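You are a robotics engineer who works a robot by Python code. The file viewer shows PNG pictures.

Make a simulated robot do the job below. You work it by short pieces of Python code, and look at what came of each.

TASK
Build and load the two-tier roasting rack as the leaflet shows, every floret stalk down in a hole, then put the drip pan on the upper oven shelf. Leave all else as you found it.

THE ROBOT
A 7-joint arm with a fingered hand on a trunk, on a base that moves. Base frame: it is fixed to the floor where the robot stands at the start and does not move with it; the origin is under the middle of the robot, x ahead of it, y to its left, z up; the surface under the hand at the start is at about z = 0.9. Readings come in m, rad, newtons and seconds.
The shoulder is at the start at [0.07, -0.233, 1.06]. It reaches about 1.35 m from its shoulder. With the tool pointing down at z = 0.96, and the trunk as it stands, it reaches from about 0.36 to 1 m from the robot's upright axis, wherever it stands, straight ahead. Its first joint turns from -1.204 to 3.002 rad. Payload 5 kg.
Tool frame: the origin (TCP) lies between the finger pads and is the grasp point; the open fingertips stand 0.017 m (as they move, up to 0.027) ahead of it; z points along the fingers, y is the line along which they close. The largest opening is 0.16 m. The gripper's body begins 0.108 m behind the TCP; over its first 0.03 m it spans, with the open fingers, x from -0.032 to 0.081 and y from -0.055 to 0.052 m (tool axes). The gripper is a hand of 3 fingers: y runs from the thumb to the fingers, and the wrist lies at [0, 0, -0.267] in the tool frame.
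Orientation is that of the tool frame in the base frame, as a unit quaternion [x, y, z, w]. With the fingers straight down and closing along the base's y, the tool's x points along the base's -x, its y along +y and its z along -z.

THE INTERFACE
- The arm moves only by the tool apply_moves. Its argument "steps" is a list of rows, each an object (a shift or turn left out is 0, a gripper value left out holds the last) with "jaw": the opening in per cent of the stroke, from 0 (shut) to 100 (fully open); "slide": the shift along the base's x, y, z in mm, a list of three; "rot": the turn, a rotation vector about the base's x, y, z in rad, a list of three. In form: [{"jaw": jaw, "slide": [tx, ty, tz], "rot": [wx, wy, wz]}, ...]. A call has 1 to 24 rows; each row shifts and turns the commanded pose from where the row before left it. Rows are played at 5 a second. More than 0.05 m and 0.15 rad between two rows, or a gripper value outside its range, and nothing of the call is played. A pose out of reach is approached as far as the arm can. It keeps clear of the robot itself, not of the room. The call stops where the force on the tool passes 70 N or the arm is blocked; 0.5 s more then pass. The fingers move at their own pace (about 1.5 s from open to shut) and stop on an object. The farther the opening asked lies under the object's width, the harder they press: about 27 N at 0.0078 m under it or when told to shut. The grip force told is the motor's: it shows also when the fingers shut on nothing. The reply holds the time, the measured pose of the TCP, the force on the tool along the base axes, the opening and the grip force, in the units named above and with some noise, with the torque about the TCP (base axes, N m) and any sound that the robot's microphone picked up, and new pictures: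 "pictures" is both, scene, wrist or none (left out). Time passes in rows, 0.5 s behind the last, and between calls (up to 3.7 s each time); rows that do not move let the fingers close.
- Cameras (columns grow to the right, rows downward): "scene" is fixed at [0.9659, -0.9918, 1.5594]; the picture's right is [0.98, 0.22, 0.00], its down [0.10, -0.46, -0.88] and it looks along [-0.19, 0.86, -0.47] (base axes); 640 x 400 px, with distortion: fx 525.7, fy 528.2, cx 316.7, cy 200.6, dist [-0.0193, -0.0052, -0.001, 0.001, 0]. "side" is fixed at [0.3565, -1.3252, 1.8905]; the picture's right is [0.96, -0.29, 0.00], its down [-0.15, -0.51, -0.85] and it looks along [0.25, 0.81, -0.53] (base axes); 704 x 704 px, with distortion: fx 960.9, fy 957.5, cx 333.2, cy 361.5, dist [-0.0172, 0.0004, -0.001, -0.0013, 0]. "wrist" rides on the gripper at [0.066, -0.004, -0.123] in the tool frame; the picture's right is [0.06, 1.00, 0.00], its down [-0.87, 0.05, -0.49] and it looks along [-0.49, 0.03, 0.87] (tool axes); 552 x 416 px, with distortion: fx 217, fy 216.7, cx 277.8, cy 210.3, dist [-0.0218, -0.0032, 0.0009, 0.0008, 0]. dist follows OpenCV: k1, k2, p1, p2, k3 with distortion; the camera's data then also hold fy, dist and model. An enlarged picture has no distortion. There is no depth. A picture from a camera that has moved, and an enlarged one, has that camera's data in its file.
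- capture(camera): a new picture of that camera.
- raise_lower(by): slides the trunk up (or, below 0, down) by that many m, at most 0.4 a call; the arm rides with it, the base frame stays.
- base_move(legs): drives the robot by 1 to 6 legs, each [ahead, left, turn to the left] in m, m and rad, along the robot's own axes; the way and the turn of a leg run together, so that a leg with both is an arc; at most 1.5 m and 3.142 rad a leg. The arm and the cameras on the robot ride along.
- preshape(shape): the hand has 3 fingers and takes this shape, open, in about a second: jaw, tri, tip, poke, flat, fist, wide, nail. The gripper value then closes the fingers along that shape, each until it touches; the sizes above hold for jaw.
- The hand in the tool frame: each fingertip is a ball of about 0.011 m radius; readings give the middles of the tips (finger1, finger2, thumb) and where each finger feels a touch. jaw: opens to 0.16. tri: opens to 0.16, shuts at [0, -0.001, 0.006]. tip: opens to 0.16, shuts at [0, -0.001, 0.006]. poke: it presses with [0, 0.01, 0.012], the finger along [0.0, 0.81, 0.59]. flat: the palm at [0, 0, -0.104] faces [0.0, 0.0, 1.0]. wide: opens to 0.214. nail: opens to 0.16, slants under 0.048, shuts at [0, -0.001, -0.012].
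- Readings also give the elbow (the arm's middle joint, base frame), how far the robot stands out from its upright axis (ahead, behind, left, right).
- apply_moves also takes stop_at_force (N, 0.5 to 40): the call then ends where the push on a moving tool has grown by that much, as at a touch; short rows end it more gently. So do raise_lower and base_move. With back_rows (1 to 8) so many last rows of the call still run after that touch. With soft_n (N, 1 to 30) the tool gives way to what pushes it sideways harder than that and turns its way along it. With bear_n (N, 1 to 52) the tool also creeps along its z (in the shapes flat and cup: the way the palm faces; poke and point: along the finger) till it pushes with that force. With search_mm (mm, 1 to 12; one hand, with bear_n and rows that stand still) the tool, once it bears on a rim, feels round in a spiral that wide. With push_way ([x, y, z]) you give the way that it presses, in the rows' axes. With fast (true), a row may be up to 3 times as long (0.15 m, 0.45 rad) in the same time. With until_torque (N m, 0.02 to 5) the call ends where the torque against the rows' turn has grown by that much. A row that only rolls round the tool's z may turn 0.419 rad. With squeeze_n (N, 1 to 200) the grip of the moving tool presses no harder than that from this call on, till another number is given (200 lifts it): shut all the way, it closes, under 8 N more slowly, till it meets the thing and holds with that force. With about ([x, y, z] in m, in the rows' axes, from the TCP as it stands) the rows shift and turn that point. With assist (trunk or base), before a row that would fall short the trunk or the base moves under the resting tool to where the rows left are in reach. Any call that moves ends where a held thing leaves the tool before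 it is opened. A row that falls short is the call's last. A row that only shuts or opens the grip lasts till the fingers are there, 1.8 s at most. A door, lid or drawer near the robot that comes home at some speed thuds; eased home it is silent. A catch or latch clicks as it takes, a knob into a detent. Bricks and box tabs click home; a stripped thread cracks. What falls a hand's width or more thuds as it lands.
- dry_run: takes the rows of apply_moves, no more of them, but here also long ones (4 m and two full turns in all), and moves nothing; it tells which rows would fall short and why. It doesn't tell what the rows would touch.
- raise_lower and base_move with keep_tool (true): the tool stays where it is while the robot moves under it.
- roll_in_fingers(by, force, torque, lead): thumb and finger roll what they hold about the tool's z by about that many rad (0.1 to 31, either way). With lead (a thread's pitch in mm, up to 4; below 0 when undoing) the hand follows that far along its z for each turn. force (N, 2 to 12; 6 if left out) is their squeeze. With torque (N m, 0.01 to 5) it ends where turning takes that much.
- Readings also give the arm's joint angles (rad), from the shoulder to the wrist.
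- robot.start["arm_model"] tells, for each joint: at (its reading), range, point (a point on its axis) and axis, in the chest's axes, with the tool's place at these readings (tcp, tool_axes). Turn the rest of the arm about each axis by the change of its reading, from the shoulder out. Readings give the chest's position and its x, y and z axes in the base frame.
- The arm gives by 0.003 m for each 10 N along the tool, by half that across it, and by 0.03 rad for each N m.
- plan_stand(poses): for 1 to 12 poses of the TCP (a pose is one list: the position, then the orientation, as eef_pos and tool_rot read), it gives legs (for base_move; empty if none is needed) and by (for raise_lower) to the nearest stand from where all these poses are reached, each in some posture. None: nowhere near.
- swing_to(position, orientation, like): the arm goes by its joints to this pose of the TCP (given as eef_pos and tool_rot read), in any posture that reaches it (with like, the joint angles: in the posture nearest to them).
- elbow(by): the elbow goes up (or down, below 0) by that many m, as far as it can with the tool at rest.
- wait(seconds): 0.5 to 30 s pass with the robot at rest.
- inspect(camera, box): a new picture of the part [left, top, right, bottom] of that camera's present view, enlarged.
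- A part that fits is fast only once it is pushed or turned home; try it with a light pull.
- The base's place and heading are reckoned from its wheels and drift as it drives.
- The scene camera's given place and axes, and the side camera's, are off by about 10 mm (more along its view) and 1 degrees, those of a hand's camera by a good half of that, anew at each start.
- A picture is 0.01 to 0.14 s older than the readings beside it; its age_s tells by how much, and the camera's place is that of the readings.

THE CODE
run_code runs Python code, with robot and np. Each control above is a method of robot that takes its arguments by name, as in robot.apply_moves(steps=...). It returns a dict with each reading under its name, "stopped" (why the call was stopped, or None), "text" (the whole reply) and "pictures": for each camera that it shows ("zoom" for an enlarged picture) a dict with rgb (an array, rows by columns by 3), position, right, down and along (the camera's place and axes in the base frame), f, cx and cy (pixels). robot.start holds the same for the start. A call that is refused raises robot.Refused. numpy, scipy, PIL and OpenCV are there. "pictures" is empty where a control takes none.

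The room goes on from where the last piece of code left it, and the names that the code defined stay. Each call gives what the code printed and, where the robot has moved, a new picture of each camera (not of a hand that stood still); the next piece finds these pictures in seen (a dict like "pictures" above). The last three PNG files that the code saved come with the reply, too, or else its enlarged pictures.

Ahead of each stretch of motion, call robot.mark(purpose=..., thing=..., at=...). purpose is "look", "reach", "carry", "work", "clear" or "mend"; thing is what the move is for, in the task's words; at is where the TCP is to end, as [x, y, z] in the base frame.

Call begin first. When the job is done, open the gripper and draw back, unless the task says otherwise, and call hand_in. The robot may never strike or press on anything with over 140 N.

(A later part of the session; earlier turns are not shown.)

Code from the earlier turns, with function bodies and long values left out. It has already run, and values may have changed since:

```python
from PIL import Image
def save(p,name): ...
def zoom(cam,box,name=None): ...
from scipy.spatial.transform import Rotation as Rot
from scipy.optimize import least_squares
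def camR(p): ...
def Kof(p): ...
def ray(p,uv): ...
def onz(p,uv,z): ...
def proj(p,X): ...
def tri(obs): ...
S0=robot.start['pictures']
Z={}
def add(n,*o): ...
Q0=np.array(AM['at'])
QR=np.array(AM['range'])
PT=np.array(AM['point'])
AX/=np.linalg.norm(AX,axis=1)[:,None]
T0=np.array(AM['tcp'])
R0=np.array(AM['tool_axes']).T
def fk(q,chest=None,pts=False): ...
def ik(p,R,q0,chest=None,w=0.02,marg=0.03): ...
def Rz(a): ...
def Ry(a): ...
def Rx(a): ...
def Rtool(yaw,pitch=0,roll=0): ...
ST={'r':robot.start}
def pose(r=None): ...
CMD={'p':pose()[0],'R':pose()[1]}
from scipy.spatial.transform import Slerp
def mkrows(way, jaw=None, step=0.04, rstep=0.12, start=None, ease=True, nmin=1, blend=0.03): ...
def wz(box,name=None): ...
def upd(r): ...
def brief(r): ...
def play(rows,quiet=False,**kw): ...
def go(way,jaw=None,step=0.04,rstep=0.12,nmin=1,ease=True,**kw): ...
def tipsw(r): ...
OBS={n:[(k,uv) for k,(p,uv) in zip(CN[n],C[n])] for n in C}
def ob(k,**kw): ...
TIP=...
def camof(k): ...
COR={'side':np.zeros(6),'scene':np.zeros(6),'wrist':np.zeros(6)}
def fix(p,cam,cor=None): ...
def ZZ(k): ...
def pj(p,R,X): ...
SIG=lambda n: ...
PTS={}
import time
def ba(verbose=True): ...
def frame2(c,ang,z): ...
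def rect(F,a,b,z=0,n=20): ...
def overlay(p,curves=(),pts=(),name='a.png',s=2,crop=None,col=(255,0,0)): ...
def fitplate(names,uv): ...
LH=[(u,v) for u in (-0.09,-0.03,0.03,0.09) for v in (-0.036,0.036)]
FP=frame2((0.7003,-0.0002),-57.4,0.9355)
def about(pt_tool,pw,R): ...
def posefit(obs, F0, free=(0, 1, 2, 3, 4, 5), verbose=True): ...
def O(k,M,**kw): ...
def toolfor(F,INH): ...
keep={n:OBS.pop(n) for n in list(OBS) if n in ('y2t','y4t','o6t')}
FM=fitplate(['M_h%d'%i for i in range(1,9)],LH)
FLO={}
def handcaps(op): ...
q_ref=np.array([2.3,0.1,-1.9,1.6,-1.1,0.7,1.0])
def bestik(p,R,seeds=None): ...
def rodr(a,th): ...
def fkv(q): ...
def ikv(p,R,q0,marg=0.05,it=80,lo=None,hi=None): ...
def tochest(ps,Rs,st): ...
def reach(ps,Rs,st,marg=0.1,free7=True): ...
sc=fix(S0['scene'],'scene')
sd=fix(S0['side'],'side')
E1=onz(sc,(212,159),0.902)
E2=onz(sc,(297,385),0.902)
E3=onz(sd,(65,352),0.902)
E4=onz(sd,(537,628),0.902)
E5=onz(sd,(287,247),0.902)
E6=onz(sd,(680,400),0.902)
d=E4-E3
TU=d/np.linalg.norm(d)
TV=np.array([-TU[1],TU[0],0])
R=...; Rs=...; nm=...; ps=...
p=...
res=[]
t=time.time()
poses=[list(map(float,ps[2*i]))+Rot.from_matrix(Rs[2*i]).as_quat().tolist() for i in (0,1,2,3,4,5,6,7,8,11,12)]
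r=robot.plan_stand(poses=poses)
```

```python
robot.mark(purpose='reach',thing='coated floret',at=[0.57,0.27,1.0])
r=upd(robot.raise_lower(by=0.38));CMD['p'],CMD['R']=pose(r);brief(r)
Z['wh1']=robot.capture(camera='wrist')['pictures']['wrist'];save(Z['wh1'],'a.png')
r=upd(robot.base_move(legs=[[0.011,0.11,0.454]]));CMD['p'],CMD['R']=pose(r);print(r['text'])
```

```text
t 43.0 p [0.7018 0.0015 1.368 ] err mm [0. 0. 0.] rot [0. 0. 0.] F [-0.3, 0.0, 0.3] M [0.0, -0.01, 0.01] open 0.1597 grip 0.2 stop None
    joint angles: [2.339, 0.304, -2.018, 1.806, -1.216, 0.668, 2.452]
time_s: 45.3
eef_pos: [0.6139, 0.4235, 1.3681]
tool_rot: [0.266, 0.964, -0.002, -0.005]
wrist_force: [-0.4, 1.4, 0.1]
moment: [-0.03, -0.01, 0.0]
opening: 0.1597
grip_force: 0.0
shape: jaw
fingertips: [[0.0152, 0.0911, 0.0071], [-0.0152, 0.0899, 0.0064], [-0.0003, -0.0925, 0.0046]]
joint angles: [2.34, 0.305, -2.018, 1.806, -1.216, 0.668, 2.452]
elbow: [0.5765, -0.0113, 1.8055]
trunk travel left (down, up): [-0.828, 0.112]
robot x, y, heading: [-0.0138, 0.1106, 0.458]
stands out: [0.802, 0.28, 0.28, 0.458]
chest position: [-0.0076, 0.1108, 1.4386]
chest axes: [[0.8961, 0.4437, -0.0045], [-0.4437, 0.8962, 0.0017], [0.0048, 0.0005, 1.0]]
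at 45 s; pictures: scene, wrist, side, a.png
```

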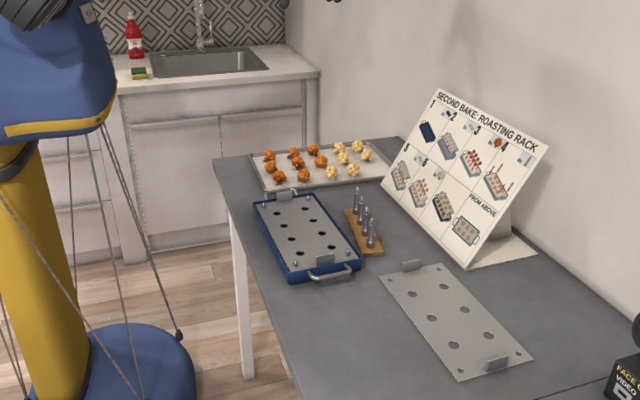

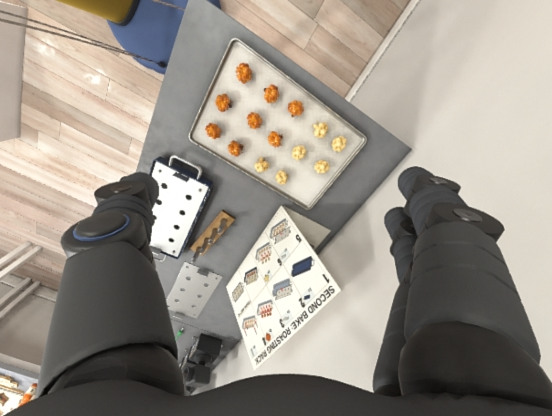

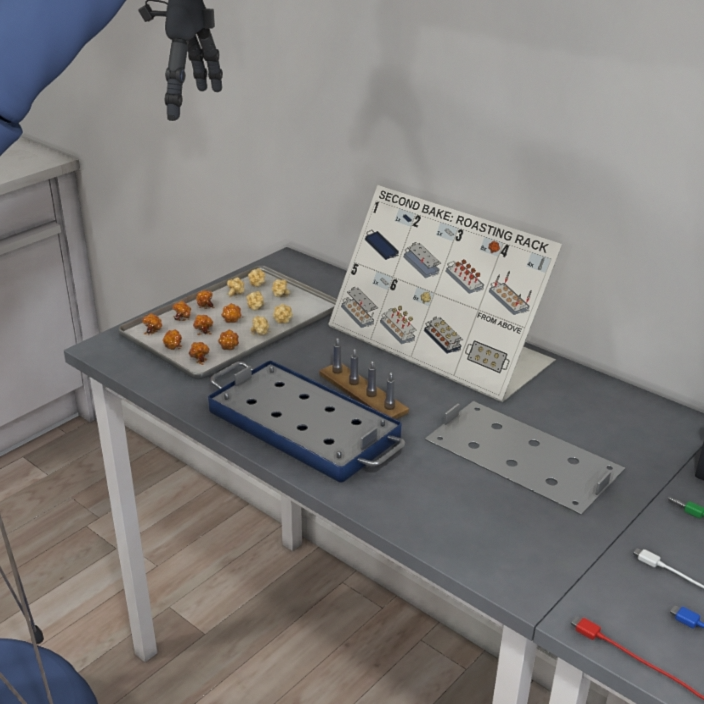

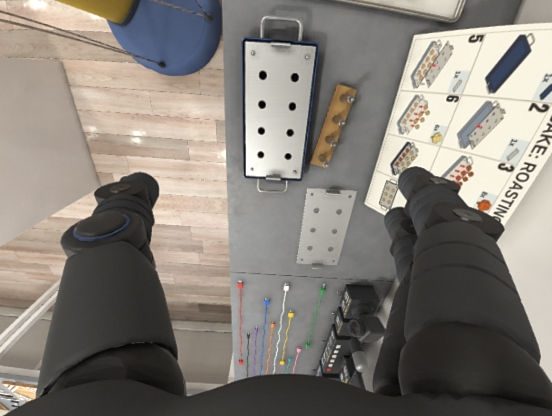

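```python
print(seen['scene']['position'],seen['side']['position'],seen['scene']['along'])
Z['w5a']=wz([190,55,330,160],'a.png')
Z['w5b']=wz([240,105,360,195],'b.png')
Z['w5c']=wz([130,150,290,330],'c.png')
Z['side_h5']=zoom('side',[125,10,243,128]);Z['side_h5']['r']=ST['r']
Z['side_f5a']=zoom('side',[135,262,253,380]);Z['side_f5b']=zoom('side',[200,245,318,363]);Z['sc_f5']=zoom('scene',[255,130,362,197])
for k in ['w5a','w5b']:
    print(k,{n:np.round(proj(ZZ(k),FLO[n]['c'])[0]).tolist() for n in FLO})
print({n:np.round(proj(ZZ('w5c'),PTS[n])[0],1).tolist() for n in PTS if n[:3] in('M_h','U_h','U_s','pos')})
```

```text
[ 0.9659 -0.9918  1.5594] [ 0.3565 -1.3252  1.8905] [-0.1938  0.8619 -0.4685]
w5a {'o1': [214.0, 74.0], 'o2': [131.0, 192.0], 'o3': [94.0, 302.0], 'o4': [321.0, 160.0], 'o5': [255.0, 261.0], 'o6': [179.0, 372.0], 'o7': [413.0, 214.0], 'o8': [332.0, 336.0], 'y1': [516.0, 299.0], 'y2': [422.0, 388.0], 'y3': [281.0, 439.0], 'y4': [580.0, 352.0], 'y5': [513.0, 442.0], 'y6': [359.0, 484.0]}
w5b {'o1': [16.0, -150.0], 'o2': [-81.0, -10.0], 'o3': [-125.0, 120.0], 'o4': [143.0, -48.0], 'o5': [65.0, 72.0], 'o6': [-25.0, 203.0], 'o7': [252.0, 16.0], 'o8': [156.0, 160.0], 'y1': [374.0, 117.0], 'y2': [263.0, 222.0], 'y3': [96.0, 282.0], 'y4': [450.0, 179.0], 'y5': [371.0, 286.0], 'y6': [188.0, 336.0]}
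{'U_s1': [223.4, 269.4], 'U_s2': [291.3, 294.6], 'U_s3': [238.3, 380.2], 'U_s4': [176.8, 360.7], 'U_h1': [225.1, 295.6], 'U_h2': [265.9, 310.3], 'U_h3': [211.3, 322.3], 'U_h4': [251.1, 335.9], 'U_h5': [198.5, 346.9], 'U_h6': [235.9, 360.6], 'post1': [296.4, 192.1], 'post2': [273.9, 216.5], 'post3': [253.9, 238.8], 'post4': [235.5, 259.4], 'M_h1': [171.4, 83.1], 'M_h2': [227.4, 109.2], 'M_h3': [158.8, 120.1], 'M_h4': [213.0, 144.4], 'M_h5': [146.8, 155.0], 'M_h6': [200.1, 176.9], 'M_h7': [135.8, 186.6], 'M_h8': [187.8, 206.8]}
at 45 s; pictures: a.png, b.png, c.png
```

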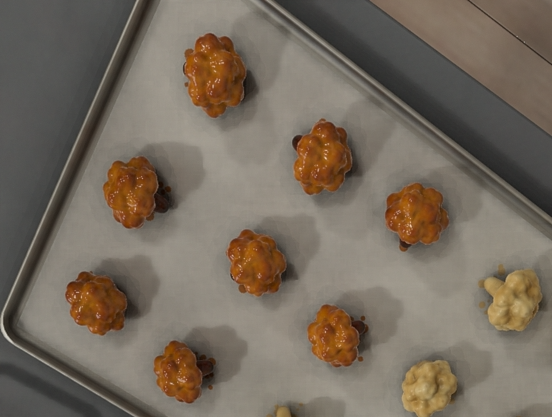

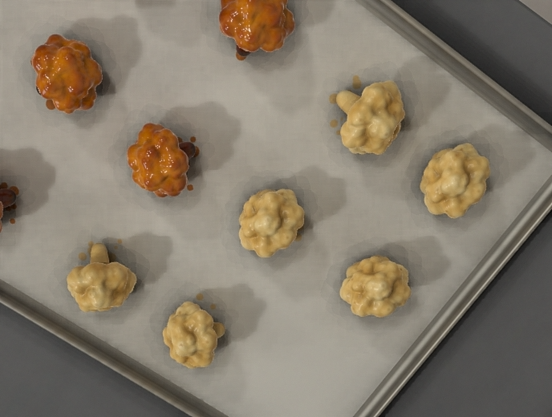

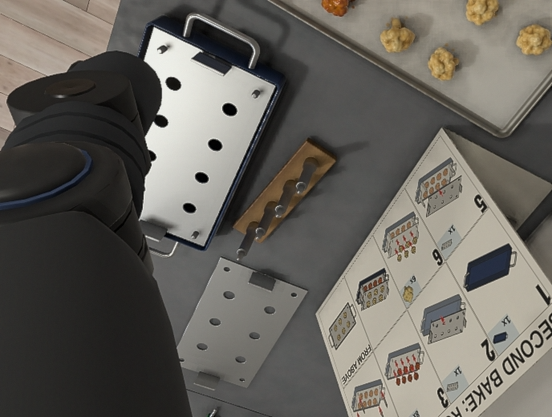

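```python
CUR=1;STC={0:np.zeros(3),1:np.zeros(3)};PIV=np.array([0.7,0.1,0])
for k in Z: Z[k]['stand']=1 if k in('w5a','w5b','w5c','side_h5') else 0
def stT(s): 
    B=Rz(np.degrees(STC[s][2])); return B,PIV-B@PIV+np.r_[STC[s][:2],0]
def ZZ(k):
    q=fix(Z[k],camof(k))
    if camof(k)=='wrist' and Z[k].get('stand',CUR)!=CUR:
        B,t=stT(Z[k]['stand']);q['position']=B@q['position']+t
        for a in('right','down','along'): q[a]=B@q[a]
    return q
def ba(verbose=True):
    names=[n for n in OBS if len(OBS[n])>=2]
    X0=np.array([tri([(ZZ(k),uv) for k,uv in OBS[n]])[0] for n in names])
    L=[(n,k,uv,i) for i,n in enumerate(names) for k,uv in OBS[n]]+[('tip%d'%i,k,uv,-1-j) for j,(k,i,uv) in enumerate(TIP)]
    TX=np.array([tipsw(Z[k]['r'])[i] for k,i,uv in TIP])[::-1];TS=np.array([Z[k].get('stand',CUR) for k,i,uv in TIP])[::-1]
    ci=np.array([['side','scene','wrist'].index(camof(l[1])) for l in L]);pi=np.array([l[3] for l in L])
    si=np.array([Z[l[1]].get('stand',CUR) if camof(l[1])=='wrist' else CUR for l in L]);old=[s for s in STC if s!=CUR];n0=18+3*len(old)
    Rs=np.array([camR(Z[l[1]]) for l in L]);Os=np.array([Z[l[1]]['position'] for l in L]);fs=np.array([Z[l[1]]['f'] for l in L])
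    nv=np.array([camR(Z[l[1]]).T@ray(Z[l[1]],l[2])[1] for l in L]);nv=nv[:,:2]/nv[:,2:]
    d=np.linalg.norm(np.r_[X0,TX][pi]-Os,axis=1)
    sg=np.array([np.hypot(1.5/f,0.001/dd) if l[3]<0 else np.hypot(SIG(l[0])/f,0.0003/dd) for l,f,dd in zip(L,fs,d)])
    pr=np.array([.012]*3+[.017]*3+[.012]*3+[.017]*3+[.005]*3+[.01]*3+[.02,.02,.03]*len(old))
    def f(x,raw=False):
        c=x[:18].reshape(3,6);tx=TX.copy()
        for j,s in enumerate(old): STC[s]=x[18+3*j:21+3*j];B,t=stT(s);tx[TS==s]=TX[TS==s]@B.T+t
        X=np.r_[x[n0:].reshape(-1,3),tx][pi]
        for s in old: B,t=stT(s);X[si==s]=(X[si==s]-t)@B
        v=np.einsum('nji,nj->ni',Rs,X-Os)-c[ci,:3]
        v=np.einsum('nji,nj->ni',Rot.from_rotvec(c[:,3:]).as_matrix()[ci],v)
        e=v[:,:2]/v[:,2:]-nv
        if raw: return e
        return np.r_[(e/sg[:,None]).ravel(),x[:n0]/pr]
    s=least_squares(f,np.r_[COR['side'],COR['scene'],COR['wrist'],np.ravel([STC[s] for s in old]),X0.ravel()],loss='soft_l1',x_scale=0.01)
    COR['side'],COR['scene'],COR['wrist']=s.x[:6],s.x[6:12],s.x[12:18]
    PTS.update(zip(names,s.x[n0:].reshape(-1,3)))
    cov=np.linalg.inv(s.jac.T@s.jac);e=f(s.x,True)
    if verbose:
        for i,c in enumerate(['side','scene','wrist']): print(c,COR[c],np.sqrt(np.diag(cov))[6*i:6*i+6])
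        print(STC,np.sqrt(np.diag(cov))[18:n0])
        print('rms',np.sqrt(np.mean((e/sg[:,None])**2)),[(l[0],l[1],np.round(ee*ff,1).tolist()) for l,ee,ff,ss in zip(L,e,fs,sg) if np.linalg.norm(ee)/ss>2])
OBS.update(keep)
ob('w5c',M_h1=(173,84),M_h2=(230,110),M_h4=(215,145),M_h6=(202,177),M_h8=(190,208),U_h1=(229,296),U_h2=(269,310),U_h3=(214,322),U_h4=(254,336),U_h5=(202,346),U_h6=(239,360),U_s1=(226,269),U_s2=(294,295),U_s3=(242,380))
ob('w5a',o1=(214,75),o2=(131,192),o3=(96,303),o4=(322,157),o5=(257,262),o6=(178,371),o7=(417,213),o8=(333,336),o2t=(161,203),o6t=(207,366),o8t=(359,328),o4t=(300,143))
ob('w5b',y1=(373,118),y2=(271,222),y3=(101,286),y4=(454,180),y5=(375,286),y6=(191,334),y1t=(345,100),y3t=(99,251),y6t=(216,330))
ob('sc_fl',o2t=(144,196))
ba()
FM=fitplate(['M_h%d'%i for i in range(1,9)],LH)
def azfit(n):
    c=PTS[n];A=np.arange(-180,180,1.)
    T=np.c_[c[0]+0.0167*np.cos(np.radians(A)),c[1]+0.0167*np.sin(np.radians(A)),np.full(len(A),c[2]-0.013)];e=0
    for k,uv in OBS[n+'t']:
        cam=ZZ(k);e=e+(np.linalg.norm(proj(cam,T)-uv,axis=1)/cam['f']*np.linalg.norm(c-cam['position']))**2
    return A[e.argmin()],np.sqrt(e.min()/len(OBS[n+'t']))
for n in FLO:
    FLO[n]['c']=PTS[n].copy();FLO[n]['az'],e=azfit(n);print(n,FLO[n],round(e*1000,1),len(OBS[n+'t']))
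```

```text
code40:39: RuntimeWarning: invalid value encountered in sqrt
  for i,c in enumerate(['side','scene','wrist']): print(c,COR[c],np.sqrt(np.diag(cov))[6*i:6*i+6])
side [ 0.0045 -0.0013  0.0036 -0.0038 -0.0018 -0.003 ] [0.0039 0.0045 0.0031 0.0028 0.0023 0.0022]
scene [-0.0016  0.0034  0.0025 -0.005  -0.004  -0.0137] [0.0029 0.0026 0.0027 0.0022 0.0023 0.003 ]
wrist [-0.0015  0.0048 -0.0022 -0.0067  0.0097  0.0077] [0.0006 0.0007 0.0007 0.002  0.0017 0.0013]
code40:40: RuntimeWarning: invalid value encountered in sqrt
  print(STC,np.sqrt(np.diag(cov))[18:n0])
{0: array([0.0024, 0.0011, 0.004 ]), 1: array([0., 0., 0.])} [0.0009 0.0011 0.0016]
rms 0.3786370869310782 [('L_c1', 'side_pl', [0.1, -3.0]), ('post2', 'w4', [1.9, 1.9])]
[  0.7042   0.0016 -56.9743   0.996 ] 0.0005370702043641373 0.9302426138521339
o1 {'c': array([0.4959, 0.4008, 0.9255]), 'az': np.float64(-125.0)} 0.8 3
o2 {'c': array([0.5245, 0.3236, 0.9234]), 'az': np.float64(40.0)} 0.8 2
o3 {'c': array([0.5673, 0.2667, 0.9246]), 'az': np.float64(-77.0)} 1.7 3
o4 {'c': array([0.562 , 0.4364, 0.925 ]), 'az': np.float64(-145.0)} 0.8 5
o5 {'c': array([0.5935, 0.3718, 0.924 ]), 'az': np.float64(-82.0)} 0.6 4
o6 {'c': array([0.6298, 0.29  , 0.9234]), 'az': np.float64(69.0)} 1.9 2
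o7 {'c': array([0.6146, 0.474 , 0.9253]), 'az': np.float64(-44.0)} 2.6 4
o8 {'c': array([0.6566, 0.3936, 0.9235]), 'az': np.float64(72.0)} 0.8 1
y1 {'c': array([0.6906, 0.5092, 0.9261]), 'az': np.float64(-143.0)} 1.2 4
y2 {'c': array([0.7165, 0.4353, 0.9234]), 'az': np.float64(20.0)} 0.5 2
y3 {'c': array([0.7038, 0.3295, 0.9227]), 'az': np.float64(152.0)} 1.0 3
y4 {'c': array([0.7428, 0.5377, 0.9235]), 'az': np.float64(35.0)} 0.2 1
y5 {'c': array([0.78  , 0.4749, 0.9239]), 'az': np.float64(-1.0)} 1.0 3
y6 {'c': array([0.7579, 0.3635, 0.9228]), 'az': np.float64(56.0)} 0.9 1
at 45 s; pictures: none, as the robot has not moved
```

```python
for n in ('y2t','y4t','o8t','y6t'): OBS[n]=OBS[n][-1:]
sc=fix(S0['scene'],'scene');sd=fix(S0['side'],'side')
LF=np.array([tri([(sd,a),(sc,b)])[0] for a,b in [((330,326),(380,184)),((503,400),(466,270)),((561,244),(549,148)),((378,186),(438,88))]]);print(LF)
g=np.linspace(0,1,25);LFP=np.array([(LF[0]*(1-a)+LF[1]*a)*(1-b)+(LF[3]*(1-a)+LF[2]*a)*b for a in g for b in g])
def handcaps(op):
    yt=op/2+0.011; C=[]
    for x in (0.015,-0.015): C.append((np.array([(x,yt,0.006),(x,yt+0.016,-0.017),(x,yt+0.026,-0.052),(x,0.035,-0.105)]),[0.011,0.013,0.014,0.014]))
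    C.append((np.array([(0,-yt,0.005),(0,-yt-0.014,-0.014),(0,-yt-0.036,-0.045),(0,-0.035,-0.10)]),[0.0115,0.014,0.017,0.015]))
    S=[];Rr=[]
    for P,rr in C:
        for i in range(3):
            for t in np.linspace(0,1,5): S.append(P[i]*(1-t)+P[i+1]*t);Rr.append(rr[i]*(1-t)+rr[i+1]*t)
    for p,r in [((0,0,-0.13),0.04),((0,-0.025,-0.125),0.035),((0,0.025,-0.125),0.035),((0.068,-0.004,-0.13),0.02),((-0.04,0,-0.135),0.018),((0,0,-0.18),0.035),((0,0,-0.22),0.035),((0,0,-0.267),0.05)]: S.append(p);Rr.append(r)
    return np.array(S),np.array(Rr),C
def clear(p,R,op,obsP,obsR):
    S,Rr,_=handcaps(op);X=p+S@R.T
    return (np.linalg.norm(X[:,None]-obsP[None],axis=2)-Rr[:,None]-obsR[None]).min()
def static(F,posts=True):
    P=[LFP];Rr=[np.full(len(LFP),0.003)]
    if posts:
        for i in range(1,5): P.append(PTS['post%d'%i]-np.outer(np.linspace(0.005,0.07,8),[0,0,1]));Rr.append(np.full(8,0.009))
    for u in(-0.1455,0.1455): P.append(F[0]+np.array([(u,v,0.022) for v in np.linspace(-.018,.018,7)])@F[1].T);Rr.append(np.full(7,0.003))
    P.append(F[0]+np.array([(u,v,0.008) for u in(-.13,.13) for v in(-.058,.058)])@F[1].T);Rr.append(np.full(4,0.004))
    return np.vstack(P),np.concatenate(Rr)
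def stand():
    r=ST['r'];x,y,h=r['robot x, y, heading'];c=r['chest position'];return (c[0],c[1],np.degrees(h),c[2]-1.0588)
def hole(F,uv): return F[0]+F[1]@[uv[0],uv[1],0]
PICKP=28;BACK=0.0015
def pickpose(n,s=1,pp=None):
    f=FLO[n];R=Rtool(f['az']-180 if s==1 else f['az'],(pp or PICKP)*s)
    return f['c']-R@[0,-0.002,0.006+BACK],R
sP,sR=static(FM)
order=['o4','o1','o5','o3','o7','o2','o6','o8'];left=list(FLO)
for n in order:
    left.remove(n);p,R=pickpose(n);oP=np.vstack([sP,[FLO[m]['c'] for m in left]]);oR=np.r_[sR,np.full(len(left),0.021)]
    q,e=reach([p],[R],stand());print(n,'clear',round(clear(p,R,0.05,oP,oR)*1000),np.round(q[0],2),e.round(4))
yaws=np.arange(0,300,15)
horder=[6,7,4,5,2,3,0,1];print('   ',yaws)
for i,hi in enumerate(horder):
    done=[hole(FM,LH[j])+[0,0,0.007] for j in horder[:i]];oP=np.vstack([sP]+done);oR=np.r_[sR,np.full(len(done),0.021)]
    Rs_=[Rtool(y,-24) for y in yaws];ps_=[hole(FM,LH[hi])+[0,0,0.016]-R@[0,-0.002,0.0075] for R in Rs_]
    q,e=reach(ps_,Rs_,stand())
    print('h%d'%(hi+1),np.array([round(clear(p,R,0.046,oP,oR)*1000) if ee<0.002 else -99 for p,R,ee in zip(ps_,Rs_,e)]))
```

```text
[[ 0.8431  0.3066  0.913 ]
 [ 1.0697 -0.0336  0.9057]
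 [ 1.195   0.0509  1.1619]
 [ 0.9678  0.3902  1.1683]]
o4 clear 2 [ 1.63  0.11 -2.09  1.44 -1.28  0.57  1.11] [0.]
o1 clear 16 [ 1.68  0.06 -2.13  1.63 -1.27  0.5   0.98] [0.]
o5 clear -9 [ 1.78 -0.05 -2.32  1.64 -1.27  0.34  0.29] [0.]
o3 clear -8 [ 1.81  0.09 -2.33  1.92 -1.26  0.18  0.35] [0.]
o7 clear 18 [ 1.84 -0.24 -2.4   1.59 -1.17  0.18 -0.2 ] [0.]
o2 clear 40 [ 1.85  0.21 -2.47  2.33 -0.77 -0.78 -1.51] [0.]
o6 clear 22 [ 1.83  0.68 -2.46  2.19 -0.4  -0.45 -2.71] [0.]
o8 clear -5 [ 1.85  0.46 -2.46  2.02 -0.36 -0.33 -2.61] [0.]
    [  0  15  30  45  60  75  90 105 120 135 150 165 180 195 210 225 240 255 270 285]
h7 [ 2  2  7  6  1  4  9 17 16  6 -3 -7  0 -2 -7 -2  3  5 11 18]
h8 [ 9  3  1  6  2  3 -4 -5  2 -1 -1 -6 -4  5 -4 -7  1  3  0  7]
h5 [  7   1  -4  -5  -1   7  16  19  26  18   8  -3 -12 -13  -7  -4  -4   1   9  18]
h6 [  7   1  -4  -5  -1   4  -4  -5   2   5   6  -3 -12 -13  -7  -4  -4   1   9  11]
h3 [  7   1  -4  -5  -1   7  16  19  26  18   8  -3 -12 -13  -7  -4  -4   1   9  18]
h4 [  7   1  -4  -5  -1   4  -4  -5   2   5   6  -3 -12 -13  -7  -4  -4   1   9  11]
h1 [ -4 -99 -99  -7  -1   3   3   9  17  18   8  -3 -12 -13  -7  -4  -4   1   8  16]
h2 [  0  -2  -7  -5  -1   4  -4  -5   2   5   6  -3 -12 -13  -7  -4  -4   1   9  11]
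at 45 s; pictures: none, as the robot has not moved
```

```python
import itertools
ON=['o%d'%i for i in range(1,9)];YN=['y%d'%i for i in range(1,7)]
CL={}
for n in FLO:
    for s in(1,-1):
        p,R=pickpose(n,s);q,e=reach([p],[R],stand())
        CL[n,s]={m:clear(p,R,0.047,FLO[m]['c'][None],np.array([0.021])) for m in FLO if m!=n};CL[n,s]['st']=clear(p,R,0.047,sP,sR)
        print(n,s,'yaw',(FLO[n]['az']-180*(s==1))%360,'q7',round((q[0][6]+np.pi)%(2*np.pi)-np.pi,2),e.round(3),{m:round(v*1000) for m,v in CL[n,s].items() if v<0.008})
yaws=np.arange(75,180,10);print('   ',yaws)
for s in (1,-1):
  for horder in ([6,7,4,5,2,3,0,1],[7,6,5,4,3,2,1,0]):
    print(s,horder)
    for i,hi in enumerate(horder):
        if i in(4,5): continue
        done=[hole(FM,LH[j])+[0,0,0.007] for j in horder[:i]];oP=np.vstack([sP]+done);oR=np.r_[sR,np.full(len(done),0.021)]
        Rs_=[Rtool(y,-22*s) for y in yaws];ps_=[hole(FM,LH[hi])+[0,0,0.019]-R@[0,-0.002,0.0075] for R in Rs_]
        q,e=reach(ps_,Rs_,stand())
        print('h%d'%(hi+1),np.array([round(clear(p,R,0.043,oP,oR)*1000) if ee<0.002 else -99 for p,R,ee in zip(ps_,Rs_,e)]))
```

```text
o1 1 yaw 55.0 q7 0.98 [0.] {}
o1 -1 yaw 235.0 q7 -1.98 [0.] {}
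o2 1 yaw 220.0 q7 -1.51 [0.] {'o3': -3}
o2 -1 yaw 40.0 q7 1.59 [0.] {'o3': -4}
o3 1 yaw 103.0 q7 0.35 [0.] {'o6': -7}
o3 -1 yaw 283.0 q7 -2.75 [0.] {'o6': -9}
o4 1 yaw 35.0 q7 1.11 [0.] {'o5': 3}
o4 -1 yaw 215.0 q7 -1.79 [0.] {'o5': 0}
o5 1 yaw 98.0 q7 0.29 [0.] {'o8': -8}
o5 -1 yaw 278.0 q7 -2.79 [0.] {'o8': -12}
o6 1 yaw 249.0 q7 -2.71 [0.] {'o3': 3}
o6 -1 yaw 69.0 q7 0.36 [0.] {'o3': -10}
o7 1 yaw 136.0 q7 -0.2 [0.] {'o4': -13}
o7 -1 yaw 316.0 q7 2.87 [0.] {'o4': -9}
o8 1 yaw 252.0 q7 -2.61 [0.] {'o5': 1, 'y3': -5}
o8 -1 yaw 72.0 q7 0.4 [0.] {'o5': -13}
y1 1 yaw 37.0 q7 0.67 [0.] {}
y1 -1 yaw 217.0 q7 -2.39 [0.] {'y2': 7, 'y5': 8}
y2 1 yaw 200.0 q7 -1.39 [0.] {'y1': 2}
y2 -1 yaw 20.0 q7 1.59 [0.] {'y1': 3}
y3 1 yaw 332.0 q7 1.89 [0.] {'y6': -18}
y3 -1 yaw 152.0 q7 -1.06 [0.] {'y6': -5}
y4 1 yaw 215.0 q7 -1.72 [0.] {'y5': -3}
y4 -1 yaw 35.0 q7 1.18 [0.] {'y5': -3}
y5 1 yaw 179.0 q7 -1.08 [0.] {'y4': 2}
y5 -1 yaw 359.0 q7 1.86 [0.] {'y4': -12}
y6 1 yaw 236.0 q7 -2.43 [0.] {}
y6 -1 yaw 56.0 q7 0.57 [0.] {}
    [ 75  85  95 105 115 125 135 145 155 165 175]
1 [6, 7, 4, 5, 2, 3, 0, 1]
h7 [ 7 11 15 21 19 13  7  1 -3 -4 -1]
h8 [ 6  1 -2 -1  2  8  2  3  0 -3 -3]
h5 [ 9 15 21 23 27 24 18 12  5 -2 -7]
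h6 [ 7  1 -2 -1  2  8  8  8  5 -2 -7]
h1 [ 6  5  7 10 15 21 18 12  5 -2 -7]
h2 [ 7  1 -2 -1  2  8  8  8  5 -2 -7]
1 [7, 6, 5, 4, 3, 2, 1, 0]
h8 [ 6  9 13 17 17  8  2  3  0 -3 -3]
h7 [ 7 11 15 13 10  7  7  1 -3 -4 -1]
h6 [ 9 15 21 18 18 12 11 12  5 -2 -7]
h5 [ 9 15 17 13 10  7  7  8  5 -2 -7]
h2 [ 7 10 14 18 22 17 14 12  5 -2 -7]
h1 [ 6  5  7 10 10  7  7  8  5 -2 -7]
-1 [6, 7, 4, 5, 2, 3, 0, 1]
h7 [15 21 27 30 24 18 13  9  6  5  7]
h8 [ 7 10  6  2  5  5  1 -2 -1  3  6]
h5 [13 18 23 28 33 28 22 16 10  5  1]
h6 [13 11  8  8  8  5  1 -2 -1  3  1]
h1 [-2 -4 -2  3  9 15 22 16 10  5  1]
h2 [-4 -2  2  7  8  5  1 -2 -1  3  1]
-1 [7, 6, 5, 4, 3, 2, 1, 0]
h8 [ 7 10  6  2  5 13 19 17 12  9  6]
h7 [15 15 10  7  7  8 11  9  6  5  7]
h6 [13 16 11 11 17 24 22 16 10  5  1]
h5 [13 15 10  7  7  8 11 15 10  5  1]
h2 [-4 -2  2  7 13 21 21 15 10  5  1]
h1 [-2 -4 -2  3  7  8 11 15 10  5  1]
at 45 s; pictures: none, as the robot has not moved
```

```python
def pickpose(n,s=1,pp=28,dy=0,roll=0):
    f=FLO[n];R=Rtool((f['az']-180 if s==1 else f['az'])+dy,pp*s,roll)
    return f['c']-R@[0,-0.002,0.006+BACK],R
dys=[-25,-20,-15,-10,-5,0,5,10,15,20,25];print(dys)
for n,gone in [('o4',['o1']),('o3',['o1','o4']),('o6',['o1','o4']),('o5',['o1','o4','o3','o6','o2','o7']),('o8',['o1','o4','o3','o6','o2','o7']),('o8',ON)]:
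    oP=np.array([FLO[m]['c'] for m in FLO if m!=n and m not in gone])
    for s in(1,-1):
        print(n,s,gone,[round(clear(*pickpose(n,s,28,dy),0.046,oP,np.full(len(oP),0.021))*1000) for dy in dys])
```

```text
[-25, -20, -15, -10, -5, 0, 5, 10, 15, 20, 25]
o4 1 ['o1'] [-3, -3, -3, -1, 1, 3, 6, 9, 12, 14, 17]
o4 -1 ['o1'] [-10, -7, -4, 0, 1, 1, 1, 2, 3, 4, 6]
o3 1 ['o1', 'o4'] [-7, -3, -5, -6, -7, -6, -5, -3, -1, 1, 4]
o3 -1 ['o1', 'o4'] [-14, -16, -16, -14, -12, -9, -5, -3, -3, -3, -3]
o6 1 ['o1', 'o4'] [22, 19, 15, 11, 7, 3, 0, -3, -5, -7, -8]
o6 -1 ['o1', 'o4'] [12, 7, 3, -2, -6, -10, -14, -17, -18, -17, -15]
o5 1 ['o1', 'o4', 'o3', 'o6', 'o2', 'o7'] [1, -2, -4, -6, -7, -7, -7, -5, -3, -1, 2]
o5 -1 ['o1', 'o4', 'o3', 'o6', 'o2', 'o7'] [-13, -15, -16, -16, -14, -11, -8, -4, -3, -4, -3]
o8 1 ['o1', 'o4', 'o3', 'o6', 'o2', 'o7'] [-2, -5, -7, -7, -6, -5, -2, -4, -6, -8, -8]
o8 -1 ['o1', 'o4', 'o3', 'o6', 'o2', 'o7'] [2, 2, -1, -5, -9, -13, -16, -17, -17, -15, -12]
o8 1 ['o1', 'o2', 'o3', 'o4', 'o5', 'o6', 'o7', 'o8'] [-2, -5, -7, -7, -6, -5, -2, 2, 6, 6, 5]
o8 -1 ['o1', 'o2', 'o3', 'o4', 'o5', 'o6', 'o7', 'o8'] [2, 2, 2, 4, 6, 8, 12, 15, 19, 17, 15]
at 45 s; pictures: none, as the robot has not moved
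```

```python
CAMT=np.array([0.0659,-0.0046,-0.1232])
def tcp():
    w=robot.capture(camera='wrist')['pictures']['wrist'];R=camR(w)@RCT.T;return w['position']-R@CAMT,R
RCT=Rot.from_matrix([Z[k]['tool'][1].T@camR(Z[k]) for k in ['w0a','w1a','w2a','w3','w4','w5a']]).mean().as_matrix()
CAMT=np.mean([(Z[k]['position']-Z[k]['tool'][0])@Z[k]['tool'][1] for k in ['w0a','w1a','w2a','w3','w4','w5a']],0);print(CAMT)
RAW={'side':S0['side'],'scene':S0['scene']}
def look(cam,X,size,name=None,key=None):
    # enlarged picture about world point X, size in metres
    base=robot.capture(camera='wrist')['pictures']['wrist'] if cam=='wrist' else RAW[cam]
    c=fix(base,cam);uv=proj(c,X)[0];H,W=base['rgb'].shape[:2];h=max(size*c['f']/np.linalg.norm(X-c['position']),H/6)/2;w=h*W/H
    uv=np.clip(uv,[w,h],[W-w,H-h])
    z=zoom(cam,[uv[0]-w,uv[1]-h,uv[0]+w,uv[1]+h],name);z['stand']=CUR
    if key: Z[key]=z
    return fix(z,cam)
def dirof(az,el): return np.array([np.cos(np.radians(az))*np.cos(np.radians(el)),np.sin(np.radians(az))*np.cos(np.radians(el)),-np.sin(np.radians(el))])
def jawp(op): return op/0.16*100
def check(rows):
    t=robot.dry_run(steps=rows[:24])['text'].split('\n')
    if not t[0].startswith('every'): print(t); return False
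    return True
def hover(n,s=1,pp=28,dy=0,roll=0,op=0.048,via=(),d=0.045,pre=()):
    p,R=pickpose(n,s,pp,dy,roll);FLO[n].update(s=s,pp=pp,dy=dy,roll=roll,op=op)
    robot.mark(purpose='reach',thing=('coated' if n[0]=='o' else 'plain')+' floret',at=p.tolist())
    h=p-R[:,2]*d
    rows=mkrows(list(via)+[(h-R[:,2]*0.03,R),(h,R)],jaw=jawp(op),step=0.045,rstep=0.14)
    if not check(rows): return
    r=play(rows);seefl(n)
def seefl(n):
    f=FLO[n];c=look('wrist',f['c'],0.09,key='wf');T=f['c']+0.021*dirof(f['az'],38)
    overlay(c,[],[f['c'],T],name='a.png',s=1);print(n,'predicted head, tip',proj(c,[f['c'],T]).round(0).tolist())
hover('o1')
```

```text
[ 0.0657 -0.004  -0.1233]
t 48.4 p [0.5087 0.421  0.9743] err mm [ 0.3 -1.1  2.4] rot [ 0.33 -0.16  0.07] F [-0.4, -0.5, -0.1] M [-0.02, 0.0, 0.0] open 0.0479 grip 0.0 stop None
    joint angles: [1.831, -0.007, -2.248, 1.651, -1.122, 0.637, 1.035] | joints allow a turn about the tool's z of: [2.094, -4.189]
o1 predicted head, tip [[277.0, 213.0], [279.0, 148.0]]
at 48 s; pictures: scene, wrist, side, a.png
```

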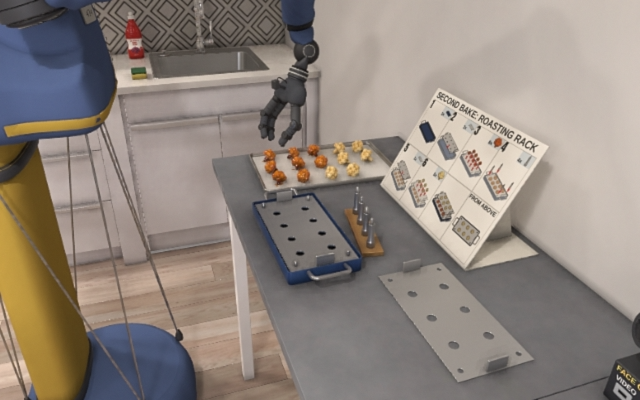

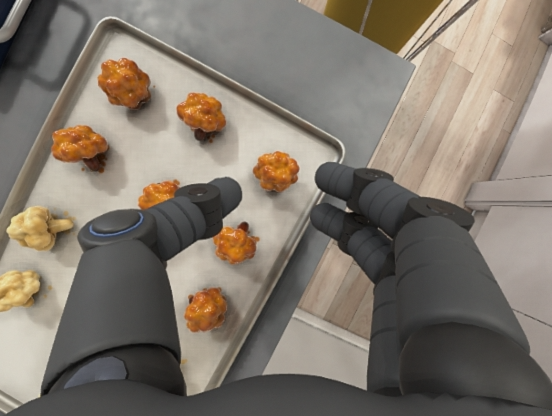

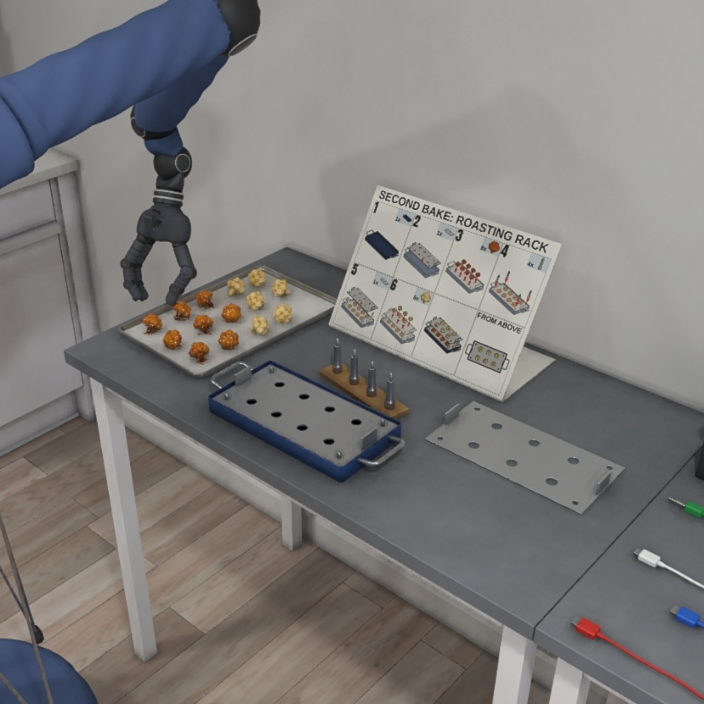

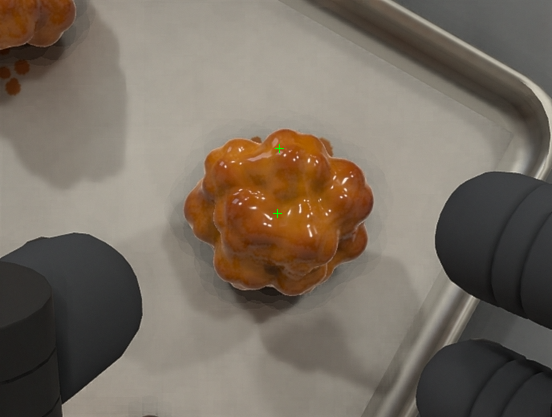

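```python
Z['w6']=wz([0,0,360,271],'a.png');Z['w6']['stand']=1
w=fix(seen['wrist'],'wrist')
T1=tri([(ZZ('side_fl'),(29,332)),(ZZ('sc_fl'),(39,137)),(w,(344,150))]);T2=tri([(ZZ('side_fl'),(273,476)),(ZZ('w0c'),(424,64)),(w,(106,18))]);T3=tri([(ZZ('side_fl'),(462,141)),(ZZ('sc_fl'),(513,85))]);print(T1,T2,T3)
a=onz(w,(341,170),0.916);b=onz(w,(232,362),0.916);c=onz(w,(325,132),0.916);d=onz(w,(130,25),0.916)
RIMS=[(a,(b-a)/np.linalg.norm(b-a)),(c,(d-c)/np.linalg.norm(d-c))];print(RIMS)
def rimclear(p,R,op):
    S,Rr,_=handcaps(op);X=p+S@R.T;out=[]
    for a,u in RIMS:
        v=X-a;v-=np.outer(v@u,u);out.append((np.linalg.norm(v,axis=1)-Rr).min()-0.002)
    return np.round(np.array(out)*1000),round(((X[:,2]-Rr).min()-0.905)*1000,1)
for n in ('o1','o2','o3','o4','o7'): print(n,[rimclear(*pickpose(n,s),0.048) for s in(1,-1)])
```

```text
(array([0.4285, 0.4155, 0.9121]), [0.000862528168437285, 0.0012502255922496321, 0.0005397068824562006]) (array([0.5529, 0.1968, 0.9113]), [0.0018526441514554299, 0.0013411599398174727, 0.001684177063493212]) (array([0.768 , 0.6051, 0.9158]), [0.0003327543731331162, 0.0003327543731328441])
[(array([0.4426, 0.4302, 0.916 ]), array([0.8791, 0.4766, 0.    ])), (array([0.437 , 0.3927, 0.916 ]), array([ 0.4922, -0.8705,  0.    ]))]
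o1 [(array([-2., 20.]), np.float64(3.8)), (array([ 9., 30.]), np.float64(3.8))]
o2 [(array([69., 19.]), np.float64(1.7)), (array([73.,  5.]), np.float64(1.7))]
o3 [(array([136.,   5.]), np.float64(2.9)), (array([106.,   9.]), np.float64(2.9))]
o4 [(array([ -1., 103.]), np.float64(3.3)), (array([  7., 110.]), np.float64(3.3))]
o7 [(array([ 18., 118.]), np.float64(3.6)), (array([  4., 115.]), np.float64(3.6))]
at 48 s; pictures: a.png
```

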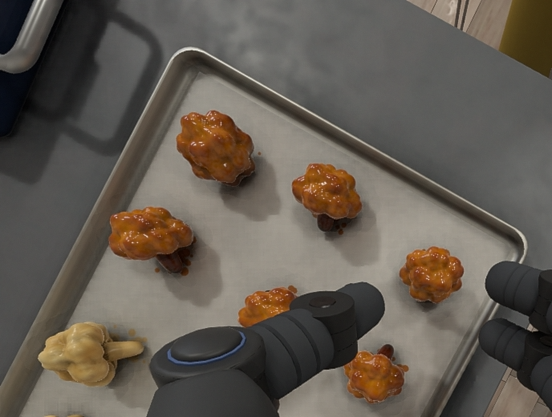

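```python
HT=np.array([0,0.0015,0.0075])
def pickpose(n,s=1,pp=28,dy=0,roll=0):
    f=FLO[n];R=Rtool((f['az']-180 if s==1 else f['az'])+dy,pp*s,roll)
    return f['c']-R@HT,R
def terr():
    p,R=tcp();print('   tcp err mm',np.round((p-CMD['p'])*1000,1),'deg',np.round(np.degrees(Rot.from_matrix(R@CMD['R'].T).as_rotvec()),2));return p,R
def grab(n,sq=5):
    f=FLO[n];p,R=pickpose(n,f['s'],f['pp'],f['dy'],f['roll'])
    r=go([(p,R)],step=0.018,quiet=True);print('F',r['wrist_force'],r['stopped']);terr()
    r=play([{'jaw':10}],squeeze_n=sq);print(r['fingertips'])
    p,R=tcp();f['d']=R.T@dirof(f['az'],38);f['h']=(f['c']-p)@R;print('in hand',f['h'],f['d'])
    return r
terr()
r=grab('o1')
look('wrist',FLO['o1']['c'],0.08,'a.png');look('scene',FLO['o1']['c'],0.08,'b.png');look('side',FLO['o1']['c'],0.08,'c.png')
```

```text
tcp err mm [-0.3 -1.9  1.2] deg [ 0.25 -0.14  0.05]
F [-1.1, 0.4, -0.4] None
   tcp err mm [ 0.5 -0.2  1.7] deg [ 0.35 -0.16 -0.11]
t 50.6 p [0.4985 0.4023 0.9335] err mm [-0.6 -0.5  1.4] rot [ 0.28 -0.06  0.06] F [0.6, 0.3, -0.6] M [-0.03, 0.02, 0.02] open 0.0299 grip 3.7 stop None
    mean force: [0.15, 0.02, -0.05] | touch: [[0.0101, 0.0169, 0.0075], [-0.0098, 0.0192, 0.0106], [-0.001, -0.0169, 0.0099]] | joint angles: [1.778, 0.01, -2.262, 1.674, -1.101, 0.569, 1.056] | joints allow a turn about the tool's z of: [1.92, -4.189]
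[[0.0146, 0.0255, 0.0053], [-0.0156, 0.0246, 0.0066], [0.0002, -0.0254, 0.0042]]
in hand [-0.0007  0.0021  0.0096] [ 0.4139 -0.0026  0.9103]
at 51 s; pictures: scene, wrist, side, a.png, b.png, c.png
```

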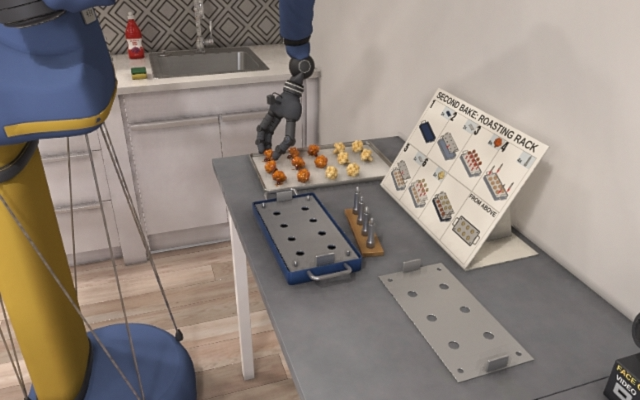

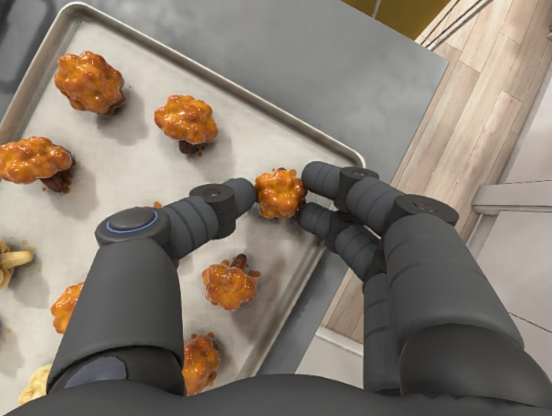

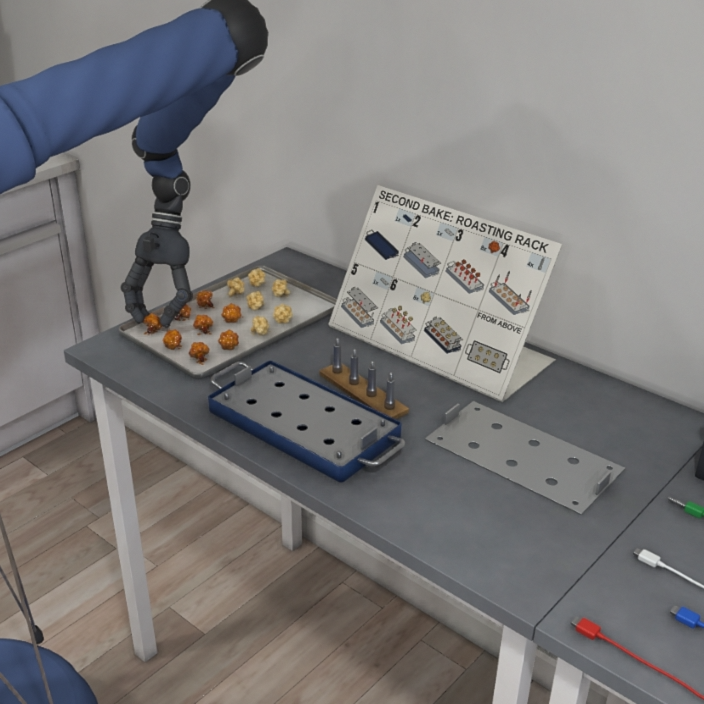

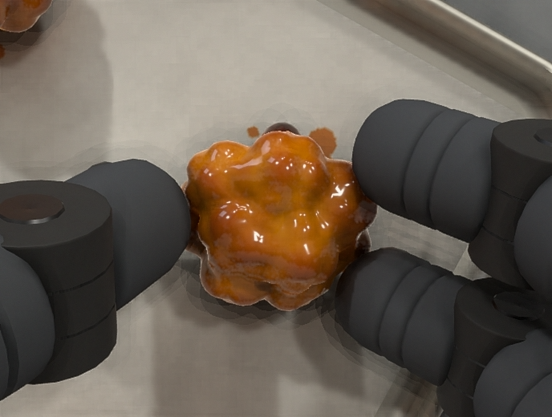

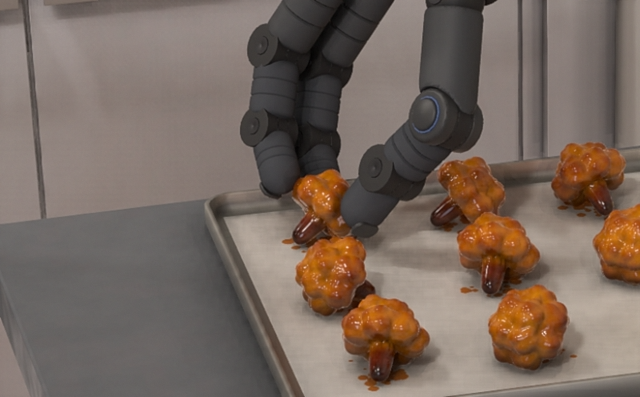

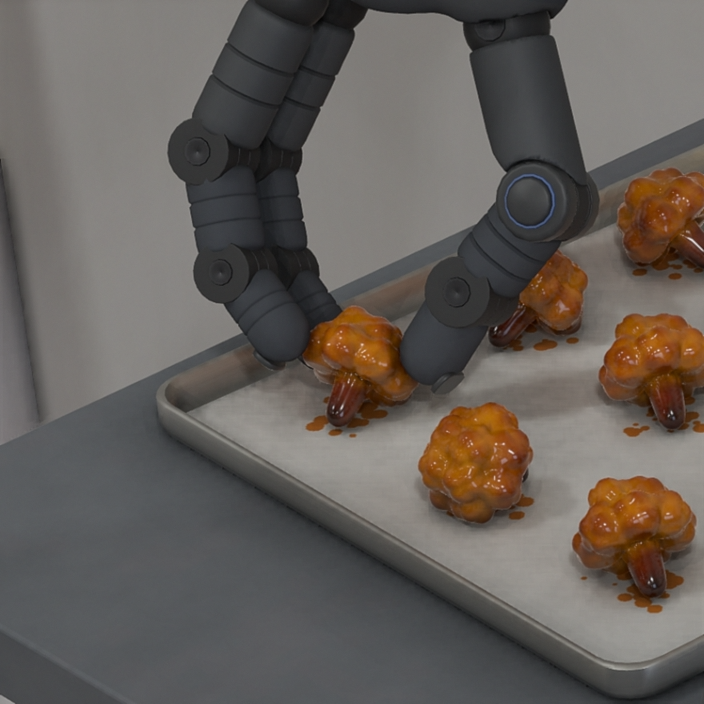

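```python
HT=np.array([0,0.0015,0.0045])
d=CMD['R'][:,2]*0.004
r=play([{'jaw':jawp(0.040)},{'slide':list(d*500)},{'slide':list(d*500)},{},{'jaw':10}],squeeze_n=5);print(r['fingertips'])
f=FLO['o1'];p,R=tcp();f['d']=R.T@dirof(f['az'],38);f['h']=(f['c']-p)@R;print('in hand',f['h'],f['d'])
def upright(d,yaw,frac=1.0):
    R=Rtool(yaw);w=R@d;ax=np.cross(w,[0,0,-1]);ang=np.arctan2(np.linalg.norm(ax),-w[2])
    return Rot.from_rotvec(ax/np.linalg.norm(ax)*ang*frac).as_matrix()@R
def carry(n,H,yaw,hz=0.040,zc=1.0,frac=1.0):
    f=FLO[n];R=upright(f['d'],yaw,frac);f['H']=H;f['yaw']=yaw
    tip=f['h']+0.021*f['d'];p=H+[0,0,hz-0.021]-R@tip
    robot.mark(purpose='carry',thing=('coated' if n[0]=='o' else 'plain')+' floret',at=(p-[0,0,0.022]).tolist())
    p0,Ra=CMD['p'],CMD['R'];u=p-p0;u[2]=0;u/=np.linalg.norm(u);sl=Slerp([0,1],Rot.from_matrix([Ra,R]))
    way=[(p0+[0,0,0.025],Ra),(np.r_[(p0+u*0.03)[:2],zc],sl(0.15).as_matrix()),(np.r_[(p-u*0.03)[:2],max(zc,p[2]+0.015)],sl(0.92).as_matrix()),(p,R)]
    rows=mkrows(way,step=0.04,rstep=0.13)
    if not check(rows): return
    r=play(rows);seeheld(n)
def seeheld(n):
    f=FLO[n];p,R=terr();hc=p+R@f['h'];T=hc+0.021*R@f['d'];ims=[]
    for cam,k in(('scene','sc_t'),('side','side_t')):
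        c=look(cam,(hc+f['H'])/2,0.05,key=k);uv=proj(c,(hc+f['H'])/2)[0].astype(int);s=2 if cam=='scene' else 1;w=120 if cam=='scene' else 240
        im=overlay(c,[],[hc,T,f['H']],name=None,s=s);x0,y0=uv[0]-w//1,uv[1]-w;x0=max(0,min(x0,c['rgb'].shape[1]-2*w));y0=max(0,min(y0,c['rgb'].shape[0]-2*w))
        ims.append(im[y0*s:(y0+2*w)*s,x0*s:(x0+2*w)*s]);Z[k]['crop']=(x0,y0,s)
        print(cam,'predicted head, tip, hole',(((proj(c,[hc,T,f['H']])-[x0,y0])+.5)*s-.5+[480*(cam=='side'),0]).round(0).tolist())
    Image.fromarray(np.hstack(ims)).save('a.png')
carry('o1',hole(FM,LH[7]),100)
```

```text
t 53.0 p [0.4968 0.4004 0.9297] err mm [-1.2 -0.9  1.1] rot [ 0.43 -0.11  0.04] F [-1.2, 0.6, 2.4] M [0.03, 0.06, 0.02] open 0.0318 grip 5.5 stop None
    mean force: [-0.57, 0.12, 3.14] | touch: [[0.0104, 0.0192, 0.0058], [-0.0143, 0.0234, 0.0133], [-0.0025, -0.0177, 0.0086]] | joint angles: [1.773, 0.014, -2.264, 1.676, -1.1, 0.564, 1.054] | joints allow a turn about the tool's z of: [1.92, -4.189]
[[0.0148, 0.0261, 0.0059], [-0.0148, 0.0278, 0.0057], [0.0005, -0.0266, 0.0051]]
in hand [-0.0008  0.0017  0.0044] [ 0.4137 -0.0015  0.9104]
t 57.6 p [ 0.784  -0.0554  0.9759] err mm [-1.5  1.1  2. ] rot [-0.08 -0.06  0.2 ] F [-0.7, 0.0, -0.1] M [0.01, 0.02, 0.0] open 0.0312 grip 3.6 stop None
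    touch: [[0.0109, 0.0185, 0.0057], [-0.0095, 0.0205, 0.0101], [-0.001, -0.0179, 0.0098]] | joint angles: [1.934, 1.351, -2.278, 1.878, -0.908, 0.265, -0.759] | joints allow a turn about the tool's z of: [3.665, -2.269]
   tcp err mm [ 0.2  0.2 -0.1] deg [ 0.05  0.06 -0.04]
scene predicted head, tip, hole [[245.0, 147.0], [242.0, 247.0], [238.0, 335.0]]
side predicted head, tip, hole [[722.0, 183.0], [720.0, 243.0], [719.0, 298.0]]
at 58 s; pictures: scene, wrist, side, a.png
```

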